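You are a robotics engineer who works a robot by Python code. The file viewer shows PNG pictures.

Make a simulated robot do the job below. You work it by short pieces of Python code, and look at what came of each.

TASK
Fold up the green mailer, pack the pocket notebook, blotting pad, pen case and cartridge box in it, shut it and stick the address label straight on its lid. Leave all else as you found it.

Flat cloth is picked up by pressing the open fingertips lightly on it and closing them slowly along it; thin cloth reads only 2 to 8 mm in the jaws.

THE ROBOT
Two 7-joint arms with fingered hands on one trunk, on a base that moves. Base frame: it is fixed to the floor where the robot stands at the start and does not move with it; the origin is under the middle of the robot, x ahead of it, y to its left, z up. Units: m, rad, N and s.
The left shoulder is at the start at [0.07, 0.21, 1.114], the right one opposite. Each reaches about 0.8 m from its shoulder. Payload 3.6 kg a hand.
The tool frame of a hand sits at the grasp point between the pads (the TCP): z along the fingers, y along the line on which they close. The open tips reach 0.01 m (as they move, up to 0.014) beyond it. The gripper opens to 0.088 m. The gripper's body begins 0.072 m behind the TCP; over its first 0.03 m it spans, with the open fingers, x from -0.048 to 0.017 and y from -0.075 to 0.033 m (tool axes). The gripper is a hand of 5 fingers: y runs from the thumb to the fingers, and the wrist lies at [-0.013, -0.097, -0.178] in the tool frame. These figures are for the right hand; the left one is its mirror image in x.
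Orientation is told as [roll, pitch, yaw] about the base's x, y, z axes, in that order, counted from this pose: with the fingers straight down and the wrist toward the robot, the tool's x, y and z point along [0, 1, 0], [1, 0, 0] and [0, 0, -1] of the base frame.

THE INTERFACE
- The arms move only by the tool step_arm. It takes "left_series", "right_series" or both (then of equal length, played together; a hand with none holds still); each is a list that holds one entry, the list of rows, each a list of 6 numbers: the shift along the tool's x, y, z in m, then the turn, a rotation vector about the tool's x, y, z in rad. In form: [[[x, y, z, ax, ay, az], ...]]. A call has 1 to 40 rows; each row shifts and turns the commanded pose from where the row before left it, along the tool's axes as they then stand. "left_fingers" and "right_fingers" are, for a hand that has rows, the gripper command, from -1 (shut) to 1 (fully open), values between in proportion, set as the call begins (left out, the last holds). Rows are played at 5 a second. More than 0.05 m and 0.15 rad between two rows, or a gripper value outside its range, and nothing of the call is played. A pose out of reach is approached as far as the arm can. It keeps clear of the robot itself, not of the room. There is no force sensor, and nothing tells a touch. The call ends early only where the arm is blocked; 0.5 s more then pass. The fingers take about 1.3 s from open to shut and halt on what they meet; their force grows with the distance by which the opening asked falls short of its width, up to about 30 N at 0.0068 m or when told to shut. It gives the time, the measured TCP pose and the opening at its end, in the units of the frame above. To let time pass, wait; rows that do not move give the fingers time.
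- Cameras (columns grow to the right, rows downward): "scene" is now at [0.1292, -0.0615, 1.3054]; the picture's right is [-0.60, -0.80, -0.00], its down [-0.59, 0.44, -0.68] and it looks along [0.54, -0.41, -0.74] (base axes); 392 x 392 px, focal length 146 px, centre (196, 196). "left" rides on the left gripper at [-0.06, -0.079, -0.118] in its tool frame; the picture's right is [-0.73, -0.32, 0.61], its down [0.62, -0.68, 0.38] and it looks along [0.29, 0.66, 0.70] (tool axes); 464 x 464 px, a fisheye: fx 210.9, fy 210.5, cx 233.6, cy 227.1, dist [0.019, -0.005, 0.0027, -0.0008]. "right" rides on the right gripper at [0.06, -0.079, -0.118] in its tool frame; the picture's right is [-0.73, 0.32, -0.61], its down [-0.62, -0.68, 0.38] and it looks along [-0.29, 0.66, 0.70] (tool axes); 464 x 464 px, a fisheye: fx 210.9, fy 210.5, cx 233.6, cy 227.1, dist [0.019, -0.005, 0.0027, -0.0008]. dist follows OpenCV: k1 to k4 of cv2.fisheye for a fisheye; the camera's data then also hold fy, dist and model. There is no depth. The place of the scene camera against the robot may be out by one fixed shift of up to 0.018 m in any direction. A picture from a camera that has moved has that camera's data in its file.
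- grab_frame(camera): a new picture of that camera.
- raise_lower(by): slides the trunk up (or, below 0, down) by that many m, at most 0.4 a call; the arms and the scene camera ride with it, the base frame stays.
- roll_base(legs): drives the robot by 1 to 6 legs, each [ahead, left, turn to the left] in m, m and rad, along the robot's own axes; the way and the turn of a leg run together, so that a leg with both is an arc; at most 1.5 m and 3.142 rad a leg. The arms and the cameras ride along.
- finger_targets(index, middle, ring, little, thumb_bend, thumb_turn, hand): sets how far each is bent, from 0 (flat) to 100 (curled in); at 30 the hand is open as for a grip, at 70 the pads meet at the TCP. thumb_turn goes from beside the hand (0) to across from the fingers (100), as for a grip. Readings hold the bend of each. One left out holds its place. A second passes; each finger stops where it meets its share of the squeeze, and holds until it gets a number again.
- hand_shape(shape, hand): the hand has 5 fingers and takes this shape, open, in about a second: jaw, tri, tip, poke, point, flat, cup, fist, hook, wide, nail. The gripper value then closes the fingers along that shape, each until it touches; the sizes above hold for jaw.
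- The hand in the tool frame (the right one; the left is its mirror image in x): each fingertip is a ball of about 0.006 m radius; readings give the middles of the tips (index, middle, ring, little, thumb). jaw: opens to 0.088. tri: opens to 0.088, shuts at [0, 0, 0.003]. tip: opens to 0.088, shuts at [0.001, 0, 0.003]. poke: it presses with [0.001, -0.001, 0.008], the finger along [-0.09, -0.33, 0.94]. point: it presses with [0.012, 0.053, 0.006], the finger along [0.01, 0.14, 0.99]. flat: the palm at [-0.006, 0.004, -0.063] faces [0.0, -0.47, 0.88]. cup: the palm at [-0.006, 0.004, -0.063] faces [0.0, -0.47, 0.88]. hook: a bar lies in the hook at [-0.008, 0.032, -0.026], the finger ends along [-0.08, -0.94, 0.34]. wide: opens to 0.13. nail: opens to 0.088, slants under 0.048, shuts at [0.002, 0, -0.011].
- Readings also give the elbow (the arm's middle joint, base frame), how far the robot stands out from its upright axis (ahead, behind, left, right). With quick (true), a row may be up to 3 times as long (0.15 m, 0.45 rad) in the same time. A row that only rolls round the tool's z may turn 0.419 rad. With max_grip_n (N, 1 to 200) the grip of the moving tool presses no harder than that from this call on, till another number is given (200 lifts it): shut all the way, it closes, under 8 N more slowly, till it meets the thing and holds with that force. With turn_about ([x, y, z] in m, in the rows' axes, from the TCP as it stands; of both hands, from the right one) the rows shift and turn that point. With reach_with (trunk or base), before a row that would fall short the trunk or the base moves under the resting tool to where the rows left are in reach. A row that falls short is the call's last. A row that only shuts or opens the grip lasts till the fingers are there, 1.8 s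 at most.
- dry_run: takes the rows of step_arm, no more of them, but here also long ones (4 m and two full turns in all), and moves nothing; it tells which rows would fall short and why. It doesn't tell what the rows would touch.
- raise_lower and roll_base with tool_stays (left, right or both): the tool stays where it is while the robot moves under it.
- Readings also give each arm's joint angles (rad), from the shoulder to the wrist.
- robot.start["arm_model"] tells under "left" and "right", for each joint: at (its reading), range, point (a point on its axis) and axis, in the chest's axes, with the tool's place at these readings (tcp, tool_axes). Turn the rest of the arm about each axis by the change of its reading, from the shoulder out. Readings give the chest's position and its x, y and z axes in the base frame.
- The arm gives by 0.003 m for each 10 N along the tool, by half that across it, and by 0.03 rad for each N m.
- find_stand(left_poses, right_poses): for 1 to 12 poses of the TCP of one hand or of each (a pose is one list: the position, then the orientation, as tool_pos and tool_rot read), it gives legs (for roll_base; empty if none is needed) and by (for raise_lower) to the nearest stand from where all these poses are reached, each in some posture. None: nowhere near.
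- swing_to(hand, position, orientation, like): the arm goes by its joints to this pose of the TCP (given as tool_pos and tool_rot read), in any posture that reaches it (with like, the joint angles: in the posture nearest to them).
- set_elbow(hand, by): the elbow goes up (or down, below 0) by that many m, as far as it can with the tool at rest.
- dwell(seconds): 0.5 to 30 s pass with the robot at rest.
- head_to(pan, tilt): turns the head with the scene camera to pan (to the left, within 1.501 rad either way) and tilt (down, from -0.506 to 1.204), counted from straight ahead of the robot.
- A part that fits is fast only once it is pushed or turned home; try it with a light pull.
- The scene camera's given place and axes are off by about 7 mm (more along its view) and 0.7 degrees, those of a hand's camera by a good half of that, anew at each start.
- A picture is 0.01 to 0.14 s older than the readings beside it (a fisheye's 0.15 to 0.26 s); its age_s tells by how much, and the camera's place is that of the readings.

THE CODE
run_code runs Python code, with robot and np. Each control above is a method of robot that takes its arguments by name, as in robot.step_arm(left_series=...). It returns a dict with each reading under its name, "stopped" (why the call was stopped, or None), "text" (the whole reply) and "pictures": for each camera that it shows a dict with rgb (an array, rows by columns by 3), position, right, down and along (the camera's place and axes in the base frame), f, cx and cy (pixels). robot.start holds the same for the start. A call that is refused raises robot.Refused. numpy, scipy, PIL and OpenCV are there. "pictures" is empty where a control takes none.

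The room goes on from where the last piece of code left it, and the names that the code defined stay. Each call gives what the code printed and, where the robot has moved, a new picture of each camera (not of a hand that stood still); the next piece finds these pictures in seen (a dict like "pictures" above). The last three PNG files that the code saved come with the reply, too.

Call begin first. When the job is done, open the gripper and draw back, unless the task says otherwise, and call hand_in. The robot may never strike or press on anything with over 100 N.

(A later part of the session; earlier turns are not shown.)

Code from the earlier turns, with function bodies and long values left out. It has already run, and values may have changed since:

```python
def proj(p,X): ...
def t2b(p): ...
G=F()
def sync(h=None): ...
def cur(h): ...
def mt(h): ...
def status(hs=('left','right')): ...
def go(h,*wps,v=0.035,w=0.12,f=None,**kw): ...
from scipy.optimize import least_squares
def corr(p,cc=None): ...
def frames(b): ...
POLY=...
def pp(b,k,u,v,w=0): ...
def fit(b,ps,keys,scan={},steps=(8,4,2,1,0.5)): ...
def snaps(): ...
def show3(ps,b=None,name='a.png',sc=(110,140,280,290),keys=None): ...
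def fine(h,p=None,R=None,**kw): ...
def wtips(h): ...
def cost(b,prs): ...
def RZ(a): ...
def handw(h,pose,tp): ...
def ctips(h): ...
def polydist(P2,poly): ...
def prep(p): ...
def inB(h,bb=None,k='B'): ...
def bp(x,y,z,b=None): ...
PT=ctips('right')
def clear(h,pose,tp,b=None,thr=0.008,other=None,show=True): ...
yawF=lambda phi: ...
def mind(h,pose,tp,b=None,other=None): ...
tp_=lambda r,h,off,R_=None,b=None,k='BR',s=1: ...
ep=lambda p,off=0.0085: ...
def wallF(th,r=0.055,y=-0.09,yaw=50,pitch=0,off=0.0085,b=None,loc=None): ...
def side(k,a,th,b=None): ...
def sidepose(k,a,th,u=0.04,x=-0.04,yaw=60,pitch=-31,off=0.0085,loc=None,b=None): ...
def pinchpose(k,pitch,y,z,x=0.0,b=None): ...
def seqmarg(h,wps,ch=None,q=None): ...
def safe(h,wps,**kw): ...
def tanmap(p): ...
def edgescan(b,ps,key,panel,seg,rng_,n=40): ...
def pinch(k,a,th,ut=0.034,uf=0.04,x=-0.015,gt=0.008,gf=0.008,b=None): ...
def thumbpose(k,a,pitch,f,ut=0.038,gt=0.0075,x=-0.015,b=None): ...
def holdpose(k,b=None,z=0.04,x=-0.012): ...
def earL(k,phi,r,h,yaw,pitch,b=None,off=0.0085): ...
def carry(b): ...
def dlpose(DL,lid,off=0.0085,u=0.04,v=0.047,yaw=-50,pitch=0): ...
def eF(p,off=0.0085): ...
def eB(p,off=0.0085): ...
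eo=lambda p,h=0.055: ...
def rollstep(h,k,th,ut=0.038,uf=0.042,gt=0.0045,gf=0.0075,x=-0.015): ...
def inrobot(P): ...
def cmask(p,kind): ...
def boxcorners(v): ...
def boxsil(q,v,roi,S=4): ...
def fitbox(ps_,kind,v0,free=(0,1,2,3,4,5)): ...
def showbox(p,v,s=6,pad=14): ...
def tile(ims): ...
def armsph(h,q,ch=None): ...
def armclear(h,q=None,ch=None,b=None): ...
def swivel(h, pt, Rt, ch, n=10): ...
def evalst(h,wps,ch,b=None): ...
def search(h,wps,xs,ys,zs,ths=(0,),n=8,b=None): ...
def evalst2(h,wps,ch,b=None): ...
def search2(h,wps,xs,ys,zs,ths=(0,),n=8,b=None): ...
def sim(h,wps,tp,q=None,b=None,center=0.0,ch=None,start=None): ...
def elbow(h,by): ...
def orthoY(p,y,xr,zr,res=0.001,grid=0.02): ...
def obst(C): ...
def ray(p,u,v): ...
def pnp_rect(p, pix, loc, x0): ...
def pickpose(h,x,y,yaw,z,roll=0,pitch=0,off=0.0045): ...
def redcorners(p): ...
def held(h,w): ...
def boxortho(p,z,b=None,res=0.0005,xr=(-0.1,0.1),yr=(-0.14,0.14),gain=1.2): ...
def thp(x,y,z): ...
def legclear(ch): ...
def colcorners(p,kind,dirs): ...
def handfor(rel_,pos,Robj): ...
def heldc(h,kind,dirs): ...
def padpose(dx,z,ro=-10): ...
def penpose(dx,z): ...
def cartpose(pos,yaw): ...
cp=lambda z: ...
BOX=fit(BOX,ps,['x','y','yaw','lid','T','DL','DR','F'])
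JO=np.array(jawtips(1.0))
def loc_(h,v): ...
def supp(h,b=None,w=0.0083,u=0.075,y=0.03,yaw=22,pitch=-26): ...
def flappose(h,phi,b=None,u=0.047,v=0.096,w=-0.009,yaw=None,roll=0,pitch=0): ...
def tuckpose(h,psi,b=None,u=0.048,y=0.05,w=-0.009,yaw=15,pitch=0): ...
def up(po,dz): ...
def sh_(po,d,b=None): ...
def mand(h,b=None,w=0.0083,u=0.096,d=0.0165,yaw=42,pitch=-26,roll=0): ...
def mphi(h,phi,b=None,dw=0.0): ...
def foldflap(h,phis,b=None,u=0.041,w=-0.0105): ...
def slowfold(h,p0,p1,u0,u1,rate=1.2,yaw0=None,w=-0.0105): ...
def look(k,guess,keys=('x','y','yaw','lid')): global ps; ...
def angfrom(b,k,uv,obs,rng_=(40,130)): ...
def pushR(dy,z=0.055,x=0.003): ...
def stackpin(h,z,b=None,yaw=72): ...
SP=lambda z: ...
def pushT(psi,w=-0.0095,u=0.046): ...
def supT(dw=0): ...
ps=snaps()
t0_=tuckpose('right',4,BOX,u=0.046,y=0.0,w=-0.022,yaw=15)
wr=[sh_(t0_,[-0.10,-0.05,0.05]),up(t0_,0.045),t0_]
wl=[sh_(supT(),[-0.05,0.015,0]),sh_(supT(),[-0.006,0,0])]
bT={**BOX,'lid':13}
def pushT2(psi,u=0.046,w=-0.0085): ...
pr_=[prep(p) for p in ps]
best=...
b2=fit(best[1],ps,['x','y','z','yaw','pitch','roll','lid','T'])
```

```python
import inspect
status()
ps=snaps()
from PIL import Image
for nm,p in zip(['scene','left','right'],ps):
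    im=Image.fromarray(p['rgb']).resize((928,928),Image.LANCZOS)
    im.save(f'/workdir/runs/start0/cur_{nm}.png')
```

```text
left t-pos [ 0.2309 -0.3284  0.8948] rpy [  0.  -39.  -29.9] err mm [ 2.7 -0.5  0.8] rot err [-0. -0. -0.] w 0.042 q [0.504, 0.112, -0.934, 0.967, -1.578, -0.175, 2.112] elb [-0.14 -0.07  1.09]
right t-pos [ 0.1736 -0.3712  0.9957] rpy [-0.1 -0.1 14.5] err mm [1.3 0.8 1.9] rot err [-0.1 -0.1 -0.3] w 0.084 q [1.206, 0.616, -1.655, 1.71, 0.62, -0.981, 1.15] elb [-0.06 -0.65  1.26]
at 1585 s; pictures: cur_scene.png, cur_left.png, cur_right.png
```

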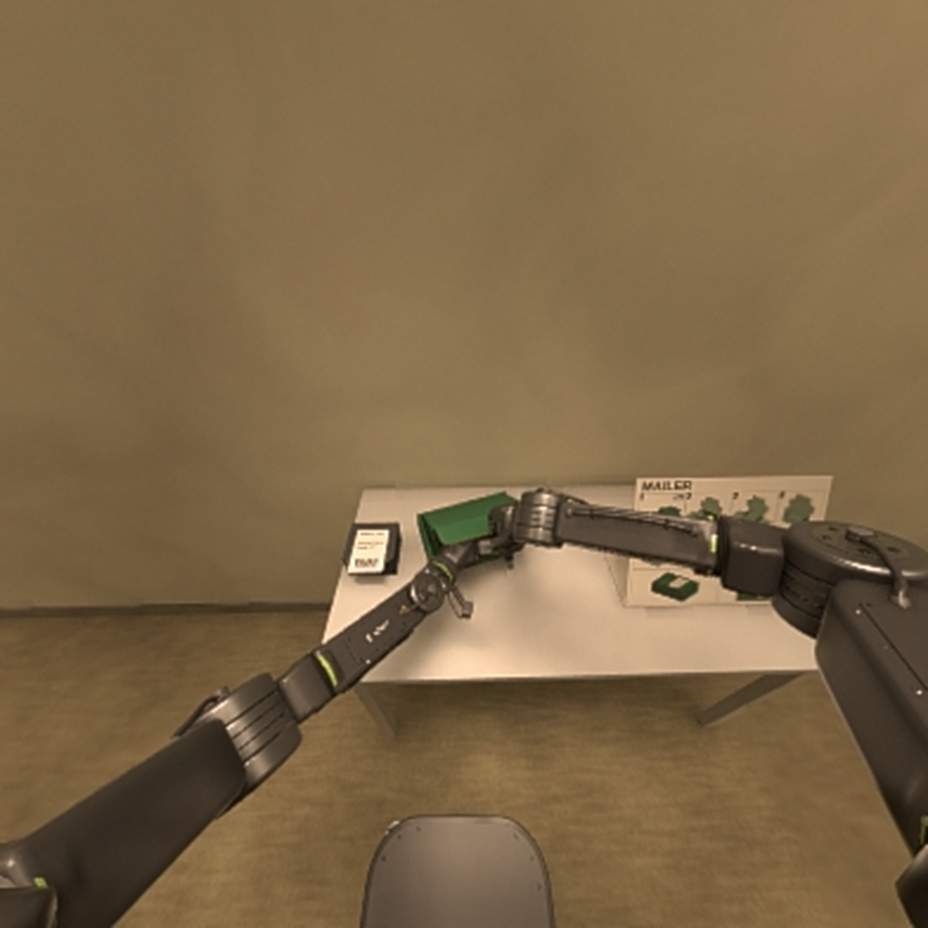

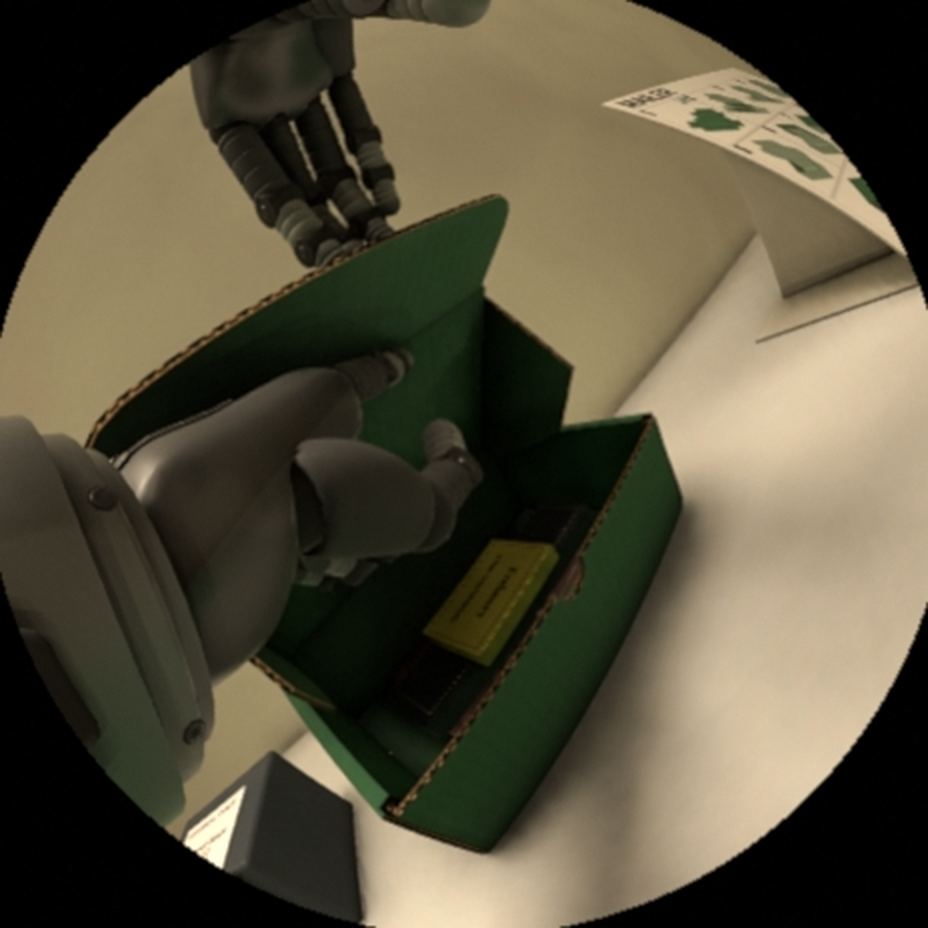

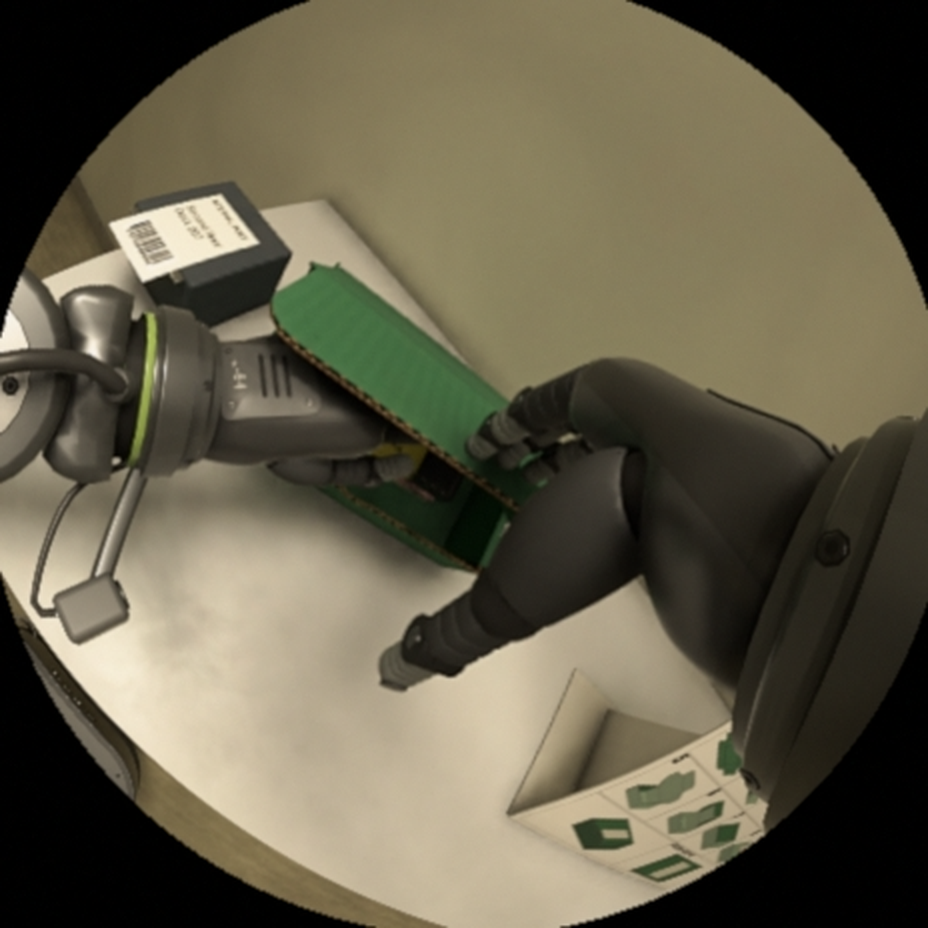

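```python
show3(ps,b2,sc=(150,170,270,290))
print(wtips('left'),wtips('right'))
```

```text
[[ 0.2634 -0.3699  0.9648]
 [ 0.2042 -0.303   0.9281]
 [ 0.2067 -0.2905  0.9306]
 [ 0.2102 -0.2807  0.9336]
 [ 0.229  -0.3446  0.9277]] [[ 0.2133 -0.3557  0.9922]
 [ 0.2244 -0.3673  0.9926]
 [ 0.2282 -0.3819  0.9957]
 [ 0.2278 -0.3944  1.0121]
 [ 0.1258 -0.3834  0.9949]]
at 1585 s; pictures: a.png, s_a.png
```

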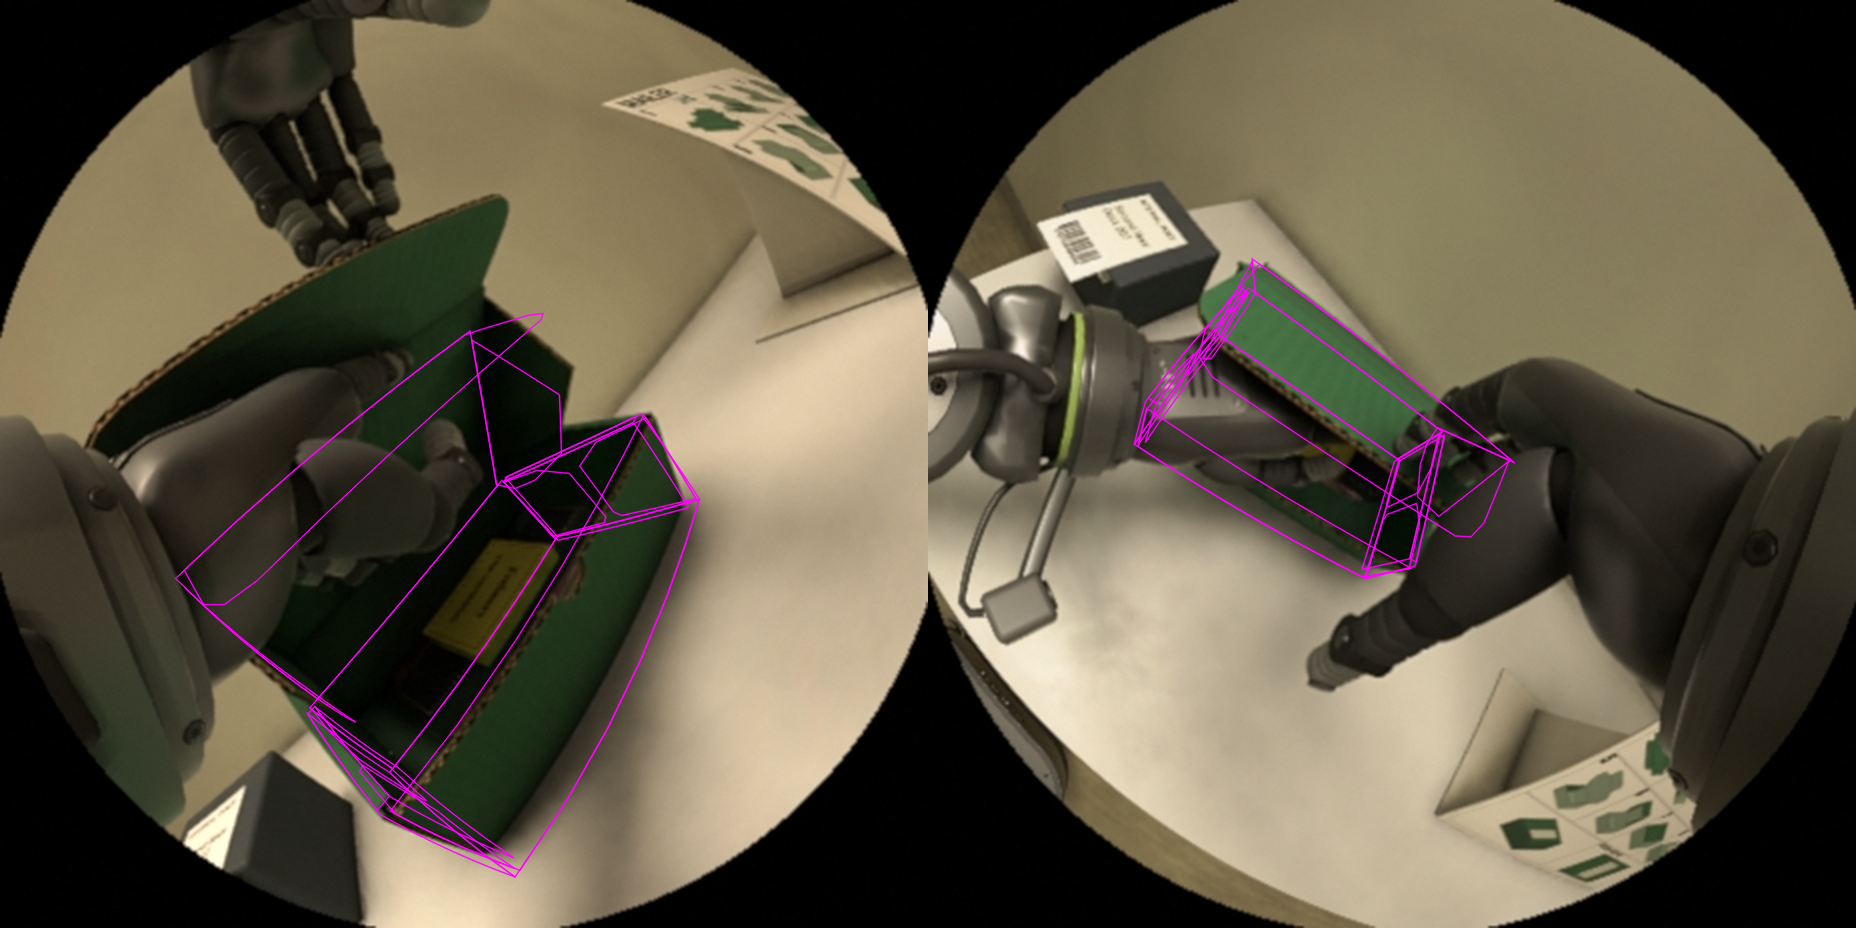

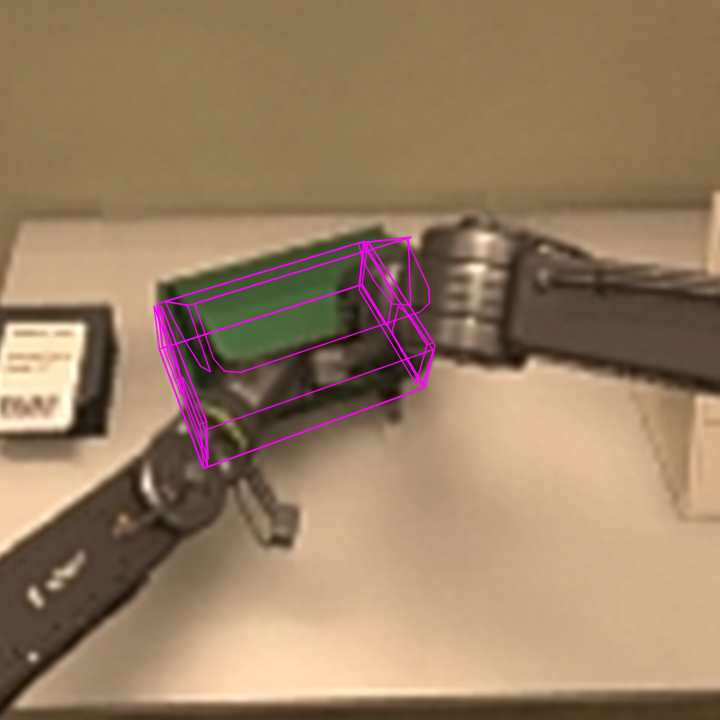

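```python
def ptfit(b,obs,keys,w_prior={}):
    def f(x):
        bb={**b,**dict(zip(keys,x))}; out=[]
        for p,px,k,uv in obs:
            out+=list(proj(corr(p),t2b(pp(bb,k,*uv)[None]))[0]-np.array(px))
        for k,(m,s) in w_prior.items(): out.append((bb[k]-m)/s)
        return np.array(out)
    r_=least_squares(f,[b[k] for k in keys],x_scale=[0.001 if k in('x','y','z') else 1 for k in keys])
    bb={**b,**dict(zip(keys,map(float,r_.x)))}
    print({k:round(bb[k],4) for k in keys},np.round(r_.fun,1)); return bb
h2=lambda u,v:((u+0.5)/2-0.5,(v+0.5)/2-0.5)
obs=[(ps[1],h2(652,415),'F',(0.0735,0.116)),(ps[1],h2(682,500),'F',(0,0.116)),(ps[1],h2(392,810),'F',(0.0735,-0.116)),(ps[1],h2(490,851),'F',(0,-0.116)),
(ps[1],h2(484,289),'lid',(0.1405,-0.1078)),(ps[1],h2(505,200),'T',(0.063,-0.097)),(ps[1],h2(573,367),'DR',(0.064,0.11)),
(ps[2],h2(313,265),'lid',(0.1405,0.1078)),(ps[2],h2(272,305),'T',(0.063,0.097))]
b3=ptfit(b2,obs,['x','y','z','yaw','pitch','roll','lid','T','DR'])
show3(ps,b3,sc=(150,170,270,290))
for sx in(-1,1):
  for sy in (-1,1): print(sx,sy,bp(sx*0.0725,sy*0.12,0,b3).round(3))
```

```text
{'x': 0.3249, 'y': -0.3152, 'z': 0.8014, 'yaw': 19.3096, 'pitch': -15.0362, 'roll': 0.0384, 'lid': 41.1974, 'T': 15.8484, 'DR': 89.8987} [ 0.4 -0.9  0.8  2.1 -0.8  0.2  0.6 -1.7 -0.5  0.2 -1.5 -0.5  0.8  0.7 -0.5 -1.1  0.3  1.6]
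-1 -1 [ 0.298 -0.452  0.783]
-1 1 [ 0.219 -0.225  0.783]
1 -1 [ 0.431 -0.405  0.82 ]
1 1 [ 0.351 -0.179  0.82 ]
at 1585 s; pictures: a.png, s_a.png
```

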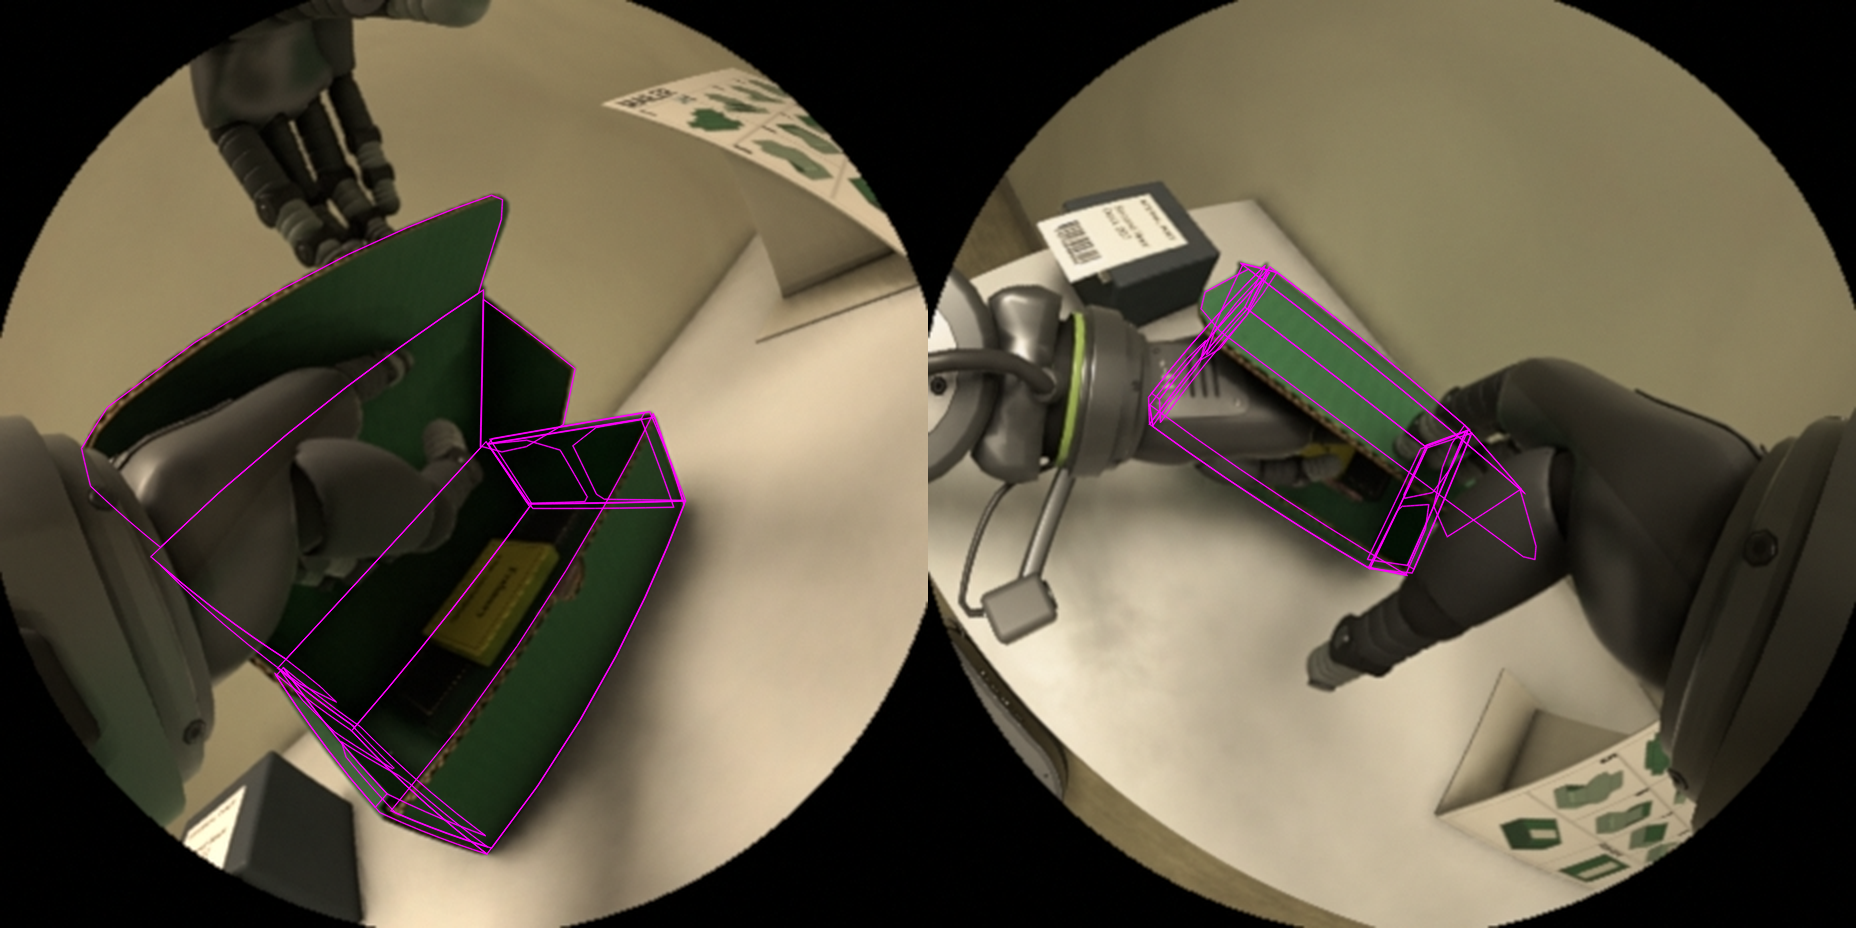

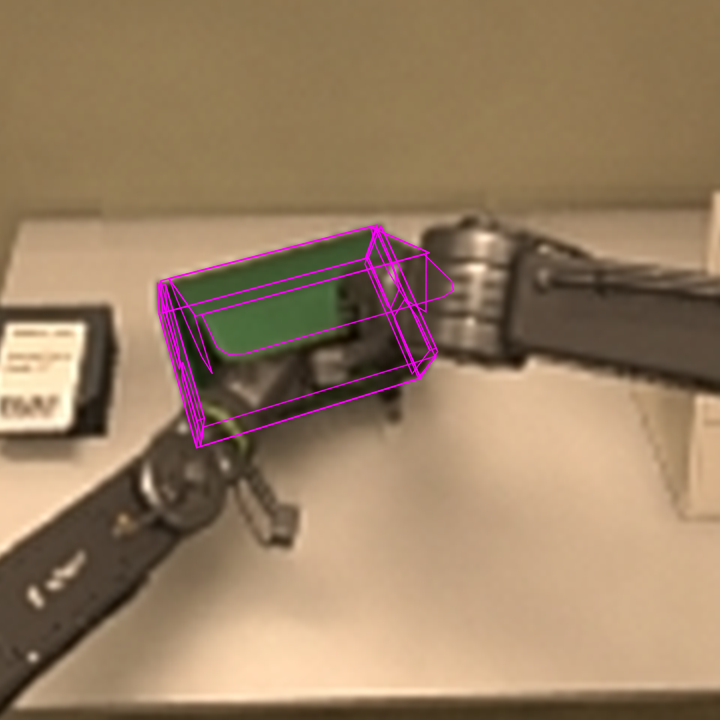

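```python
clear('left',mt('left'),ctips('left'),b3,thr=0.012)
clear('right',mt('right'),ctips('right'),b3,thr=0.012)
print('left tips in lid',inB('left',b3,'lid').round(3)); print('right tips in T',inB('right',b3,'T').round(3))
C,rr_,N=handw('left',mt('left'),ctips('left')); M=frames(b3)
for k in ('T','lid'):
    Lc=(C-M[k][:3,3])@M[k][:3,:3]; d=np.hypot(polydist(Lc[:,:2],POLY[k]),Lc[:,2])-0.0015-rr_
    for i in np.argsort(d)[:6]: print(k,N[i],Lc[i].round(3),round(rr_[i],3),round(d[i],4))
for k,uv in (('lid',(0,0)),('lid',(0.1405,0)),('T',(0.068,0)),('F',(0.0735,0)),('F',(0,0))): print(k,uv,pp(b3,k,*uv).round(3))
import matplotlib
```

```text
lid: index_tip 6, index 8, palm 12 | T: index -2, index_tip 2, palm 6, little 7
T: index_tip -7, middle_tip -4, ring_tip -2, index 0
left tips in lid [[ 0.147 -0.031  0.013]
 [ 0.154  0.052  0.062]
 [ 0.15   0.063  0.057]
 [ 0.146  0.071  0.05 ]
 [ 0.146  0.004  0.057]]
right tips in T [[ 0.059 -0.001 -0.001]
 [ 0.053 -0.016 -0.004]
 [ 0.055 -0.031 -0.007]
 [ 0.065 -0.043 -0.021]
 [ 0.147  0.002  0.026]]
T index [ 0.019 -0.019  0.008] 0.008 -0.0018
T index [ 0.019 -0.019  0.008] 0.008 -0.0018
T index [ 0.025 -0.009  0.009] 0.008 -0.0011
T index [0.03 0.   0.01] 0.009 -0.0004
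T index [0.03 0.   0.01] 0.009 -0.0004
T index [ 0.015 -0.025  0.009] 0.007 0.0002
lid index_tip [ 0.147 -0.031  0.013] 0.007 0.0062
lid index [ 0.152 -0.025  0.013] 0.007 0.0083
lid index [ 0.157 -0.019  0.013] 0.008 0.0112
lid index [ 0.157 -0.019  0.013] 0.008 0.0112
lid palm [0.151 0.065 0.022] 0.011 0.0117
lid little [0.151 0.065 0.022] 0.01 0.0127
lid (0, 0) [ 0.374 -0.298  0.892]
lid (0.1405, 0) [ 0.265 -0.336  0.972]
T (0.068, 0) [ 0.205 -0.358  0.994]
F (0.0735, 0) [ 0.237 -0.346  0.852]
F (0, 0) [ 0.259 -0.338  0.783]
Traceback (most recent call last):
  File "code248", line 10, in <module>
    import matplotlib
ModuleNotFoundError: No module named 'matplotlib'
at 1585 s; pictures: none, as the robot has not moved
```

```python
sync()
p,R=cur('right')
go('right',(p+[0,0,0.025],R),v=0.0015)
ps=snaps()
b4=fit(b3,ps,['x','y','z','yaw','pitch','lid','T'])
show3(ps,b4,sc=(150,170,270,290))
```

```text
right t-pos [ 0.1744 -0.3718  1.0199] rpy [-0.2  0.1 14.6] err mm [ 0.8 -0.6 -0.8] rot err [-0.1  0.2  0.1] w 0.0844 q [1.243, 0.632, -1.632, 1.751, 0.67, -1.023, 1.127] elb [-0.06 -0.66  1.26]
fit {'x': 0.3252, 'y': -0.2834, 'z': 0.8098, 'yaw': 32.6596, 'pitch': -21.9362, 'lid': 35.1974, 'T': 9.8484} cost 10023
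at 1590 s; pictures: scene, right, a.png, s_a.png
```

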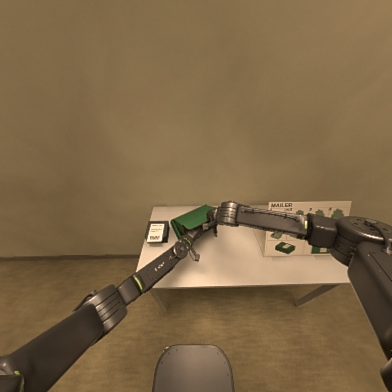

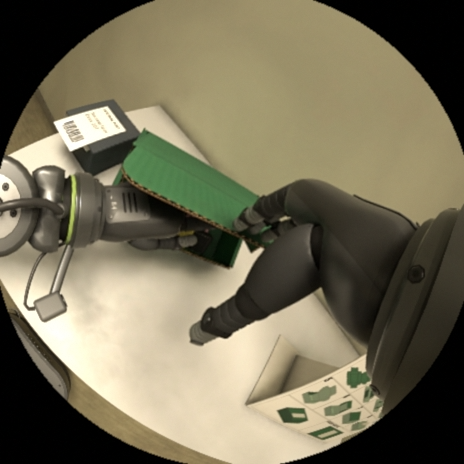

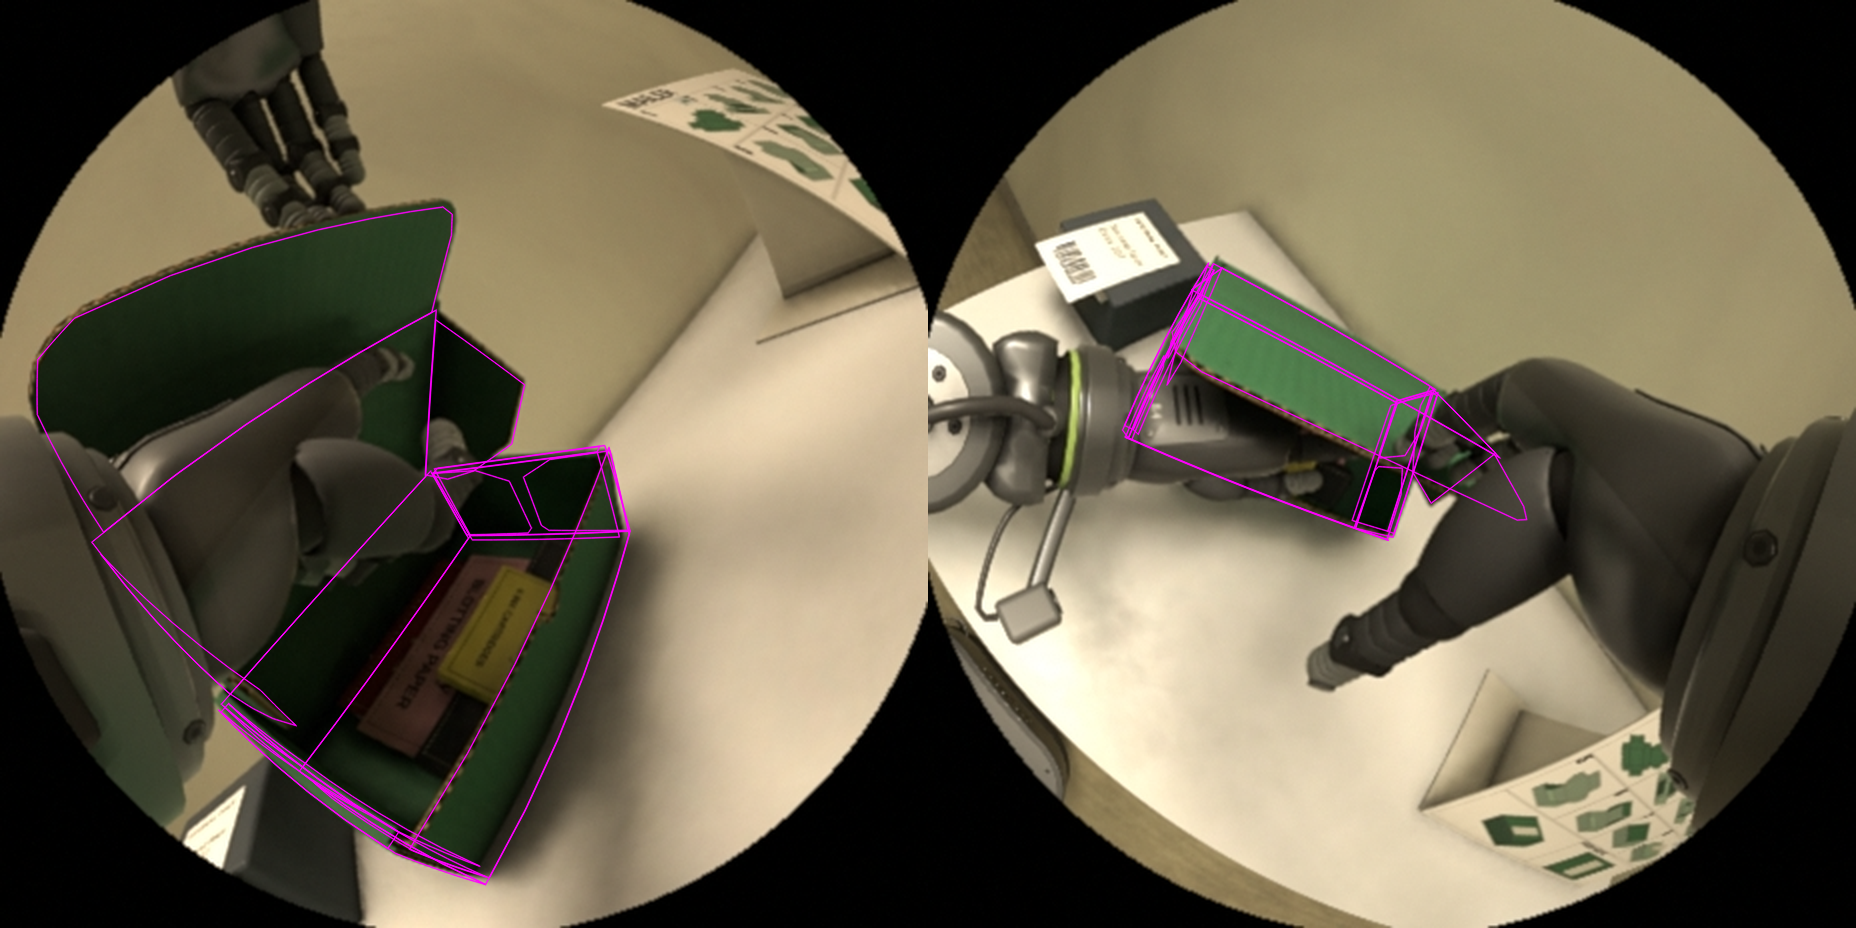

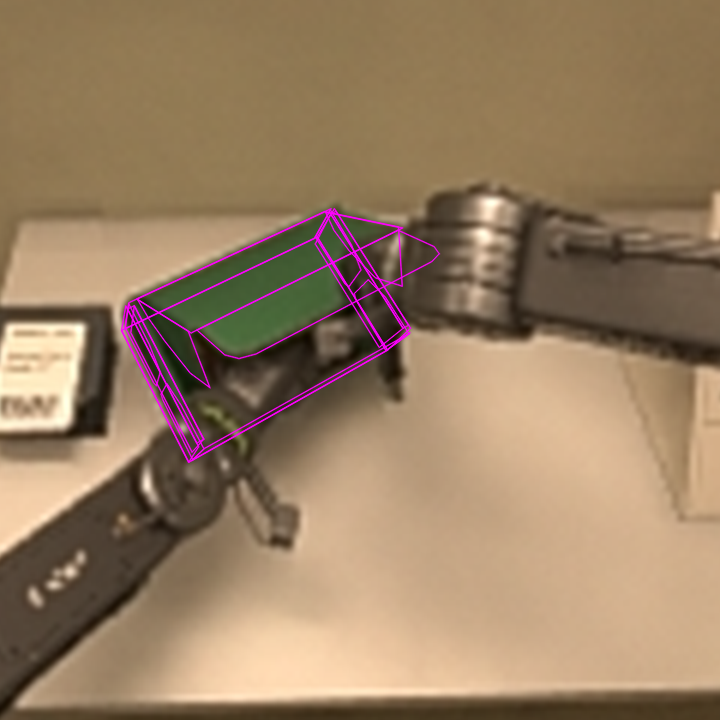

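```python
clear('left',mt('left'),ctips('left'),b4,thr=0.012)
clear('right',mt('right'),ctips('right'),b4,thr=0.02)
print('left tips in lid',inB('left',b4,'lid').round(3)); print('right tips in T',inB('right',b4,'T').round(3))
for sx in(-1,1):
  for sy in (-1,1): print(sx,sy,bp(sx*0.0725,sy*0.12,0,b4).round(3))
print(G.r['text'])
def crop(p,box,s=5,gam=0.7):
    im=Image.fromarray((255*(p['rgb']/255.)**gam).astype(np.uint8)).crop(box)
    return im.resize((im.width*s,im.height*s),Image.LANCZOS)
crop(ps[1],(60,40,280,260),5).save('c1.png')
crop(ps[2],(140,140,330,300),6).save('c2.png')
crop(ps[1],(50,260,270,464),5).save('c3.png')
```

```text
clear
T: index_tip -1, middle_tip 0, ring_tip 1, index 7
left tips in lid [[ 0.141 -0.036  0.026]
 [ 0.14   0.049  0.067]
 [ 0.134  0.058  0.06 ]
 [ 0.129  0.065  0.053]
 [ 0.141  0.001  0.068]]
right tips in T [[ 0.065 -0.001 -0.008]
 [ 0.063 -0.017 -0.008]
 [ 0.068 -0.031 -0.009]
 [ 0.081 -0.042 -0.021]
 [ 0.148  0.023  0.027]]
-1 -1 [ 0.333 -0.421  0.783]
-1 1 [ 0.204 -0.219  0.783]
1 -1 [ 0.447 -0.348  0.837]
1 1 [ 0.317 -0.146  0.837]
time_s: 1589.5
left_tool_pos: [0.5745, -0.4472, 0.8951]
left_tool_rot: [-0.001, -0.683, -0.884]
left_grip_width: 0.0402
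left_shape: fingers
left_bend: [0.0, 99.0, 100.0, 100.0, 98.0, 87.0]
left_fingertips: [[-0.0102, 0.081, -0.0209], [0.0088, -0.0068, -0.0484], [0.0209, -0.0084, -0.0529], [0.0311, -0.008, -0.0564], [-0.0149, 0.0257, -0.0215]]
left_joint angles: [0.503, 0.113, -0.934, 0.97, -1.58, -0.176, 2.114]
left_elbow: [0.3169, -0.0689, 1.0895]
right_tool_pos: [0.5066, -0.4675, 1.0199]
right_tool_rot: [-0.003, 0.001, -0.11]
right_grip_width: 0.0844
right_shape: jaw
right_bend: [36.0, 30.0, 30.0, 31.0, 30.0, 97.0]
right_fingertips: [[0.0053, 0.0436, 0.0026], [-0.0089, 0.0501, 0.0032], [-0.024, 0.0502, 0.0001], [-0.0361, 0.0467, -0.0162], [0.0002, -0.0494, 0.0007]]
right_joint angles: [1.243, 0.632, -1.632, 1.751, 0.67, -1.023, 1.127]
right_elbow: [0.187, -0.6512, 1.2643]
right joints allow a turn about the tool's z of: [1.92, -1.92]
trunk travel left (down, up): [-0.886, 0.054]
robot x, y, heading: [0.0186, -0.191, -0.369]
stands out: [0.656, 0.267, 0.3, 0.433]
chest position: [0.0234, -0.1944, 1.3525]
chest axes: [[0.9342, -0.3568, -0.003], [0.3568, 0.9342, 0.0005], [0.0026, -0.0016, 1.0]]
head pan, tilt: [0.002, 0.719]
at 1590 s; pictures: c1.png, c2.png, c3.png
```

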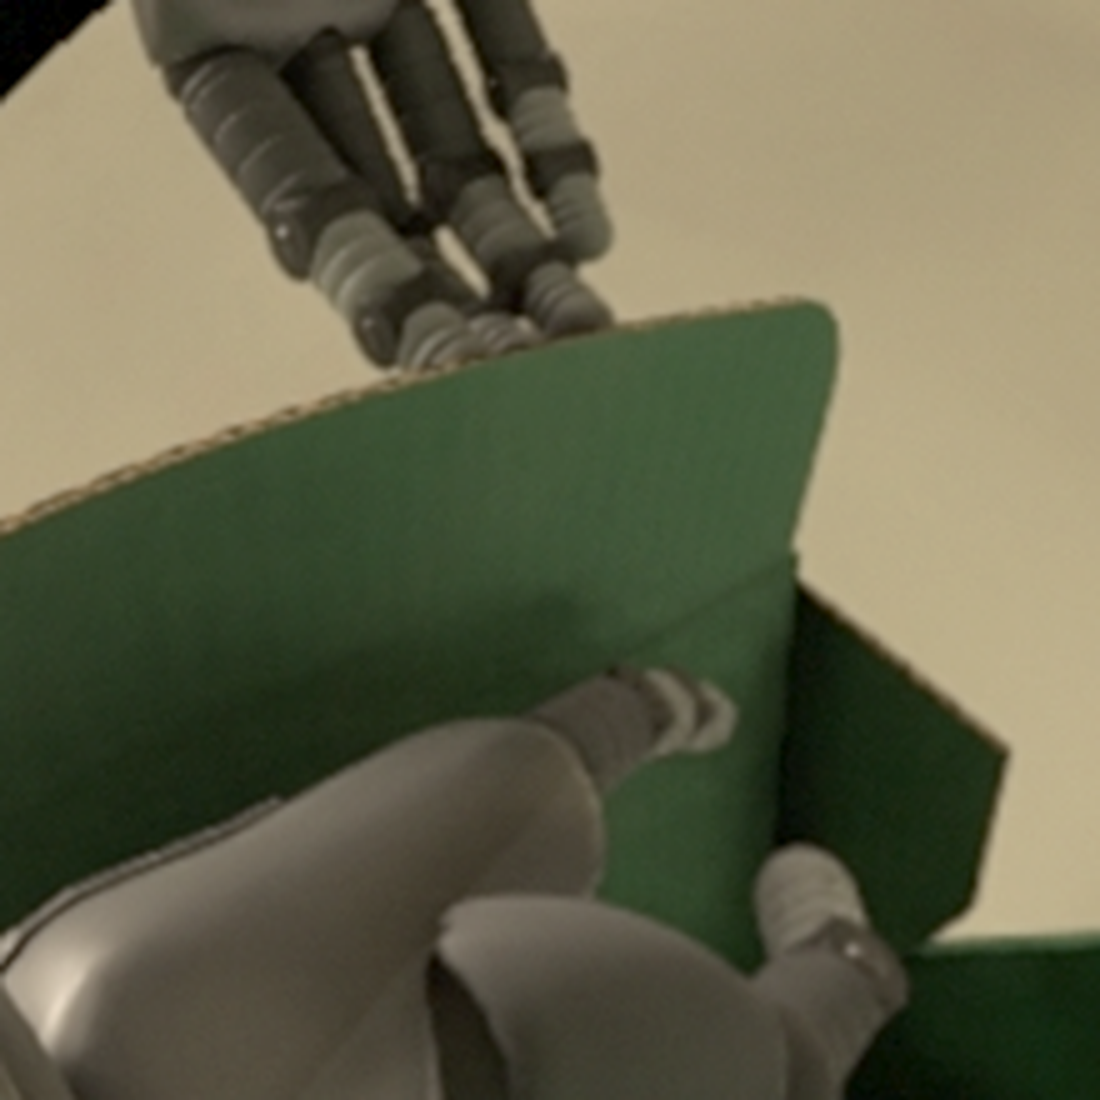

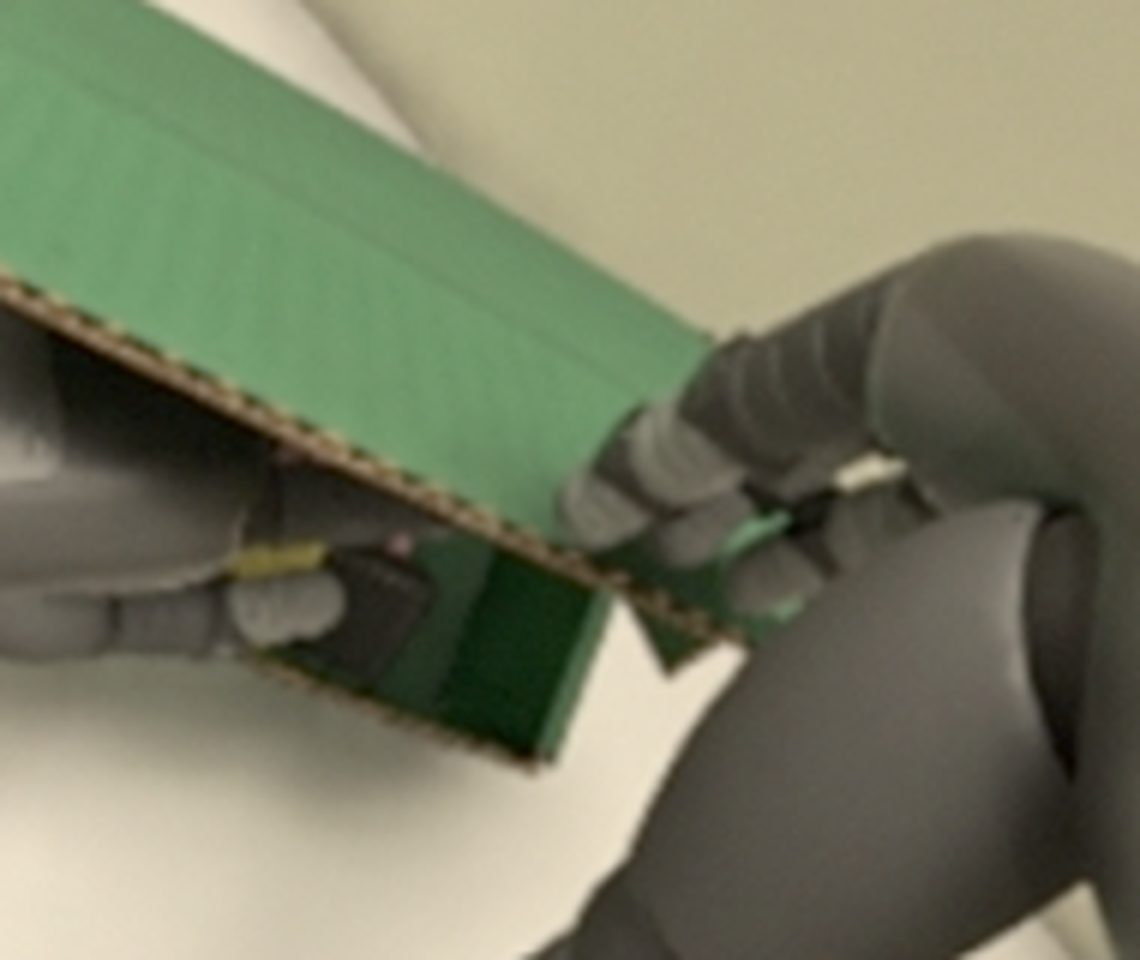

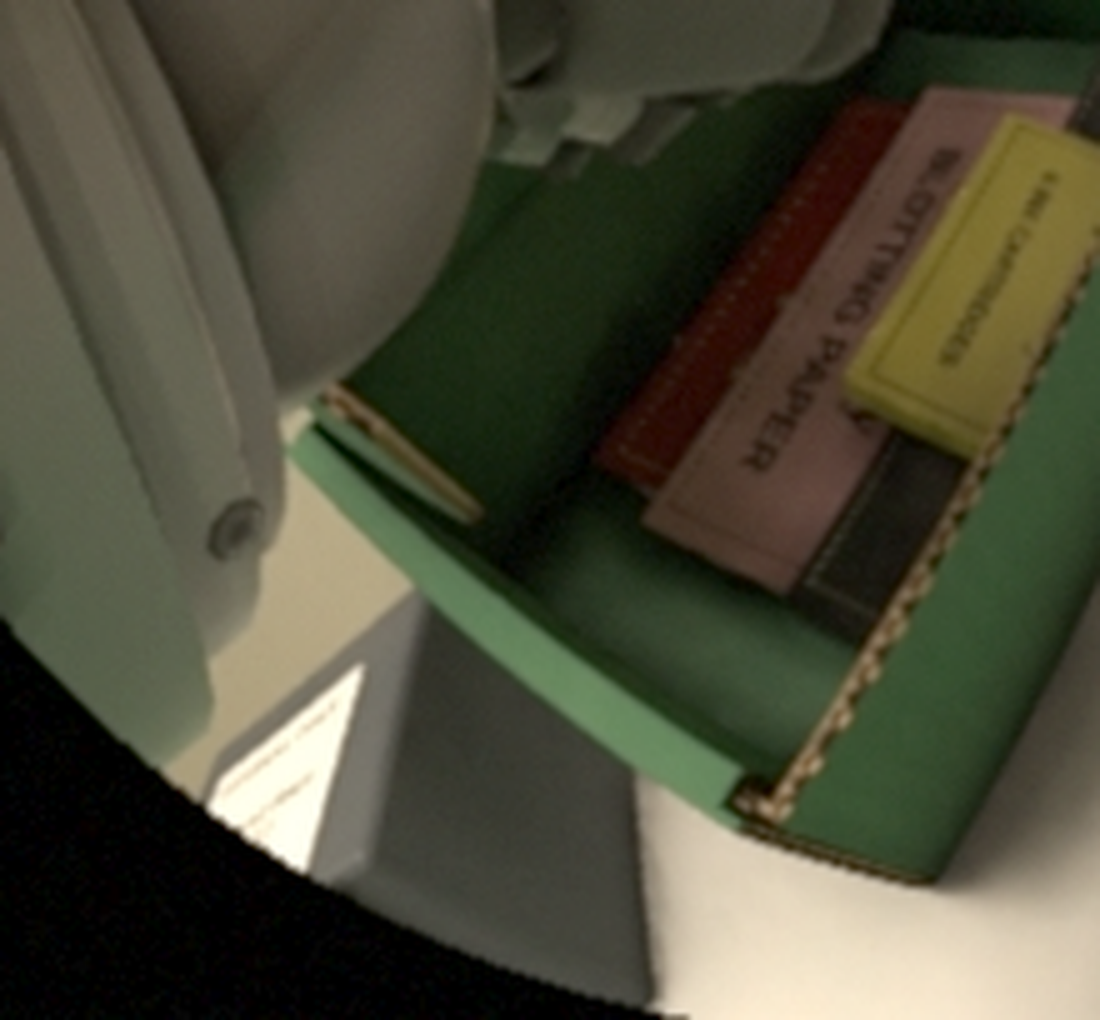

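```python
sync()
p,R=cur('right'); dx=RZ(b4['yaw']+3)@np.array([1,0,0.])
sim('right',[(p+dx*0.05,R),(p+dx*0.1,R),(p+dx*0.14+[0,0,0.03],R)],JO,b=b4)
print(mind('right',(p+dx*0.1,R),JO,b4,other=('left',mt('left'),ctips('left'))))
go('right',(p+dx*0.045+[0,0,0.002],R),v=0.003)
ps=snaps()
b5=fit({**b4,'pitch':-11,'z':0.796},ps,['x','y','z','yaw','pitch','lid','T'])
show3(ps,b5,sc=(150,170,270,290))
```

```text
0 ok [ 1.26  0.49 -1.62  1.53  0.74 -0.97  1.05] marg 0.41 arm {} hand {'lid': 25, 'T': 7}
1 ok [ 1.28  0.32 -1.61  1.26  0.82 -0.92  0.94] marg 0.46 arm {} hand {'lid': 27, 'T': -1}
2 ok [ 1.33  0.19 -1.58  1.05  0.93 -0.91  0.81] marg 0.50 arm {} hand {'T': 19}
{'table': 230, 'disp': 220, 'label': 233, 'card': 310, 'stand': 389, 'wall': 224, 'base': 194, 'F': 163, 'B': 122, 'FL': 182, 'FR': 174, 'BL': 167, 'BR': 157, 'L': 167, 'R': 156, 'Ls': 162, 'Rs': 152, 'Li': 162, 'Ri': 152, 'lid': 45, 'T': 5, 'DL': 94, 'DR': 87, 'hand': 40}
right t-pos [ 0.2115 -0.3445  1.0221] rpy [-0.2  0.1 14.6] err mm [0.5 1.1 0.2] rot err [0. 0. 0.] w 0.0848 q [1.278, 0.501, -1.632, 1.562, 0.74, -0.986, 1.068] elb [-0.04 -0.62  1.27]
fit {'x': 0.33, 'y': -0.2816, 'z': 0.7918, 'yaw': 32.0596, 'pitch': -8.6, 'lid': 35.1974, 'T': 10.8484} cost 6335
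at 1593 s; pictures: scene, right, a.png, s_a.png
```

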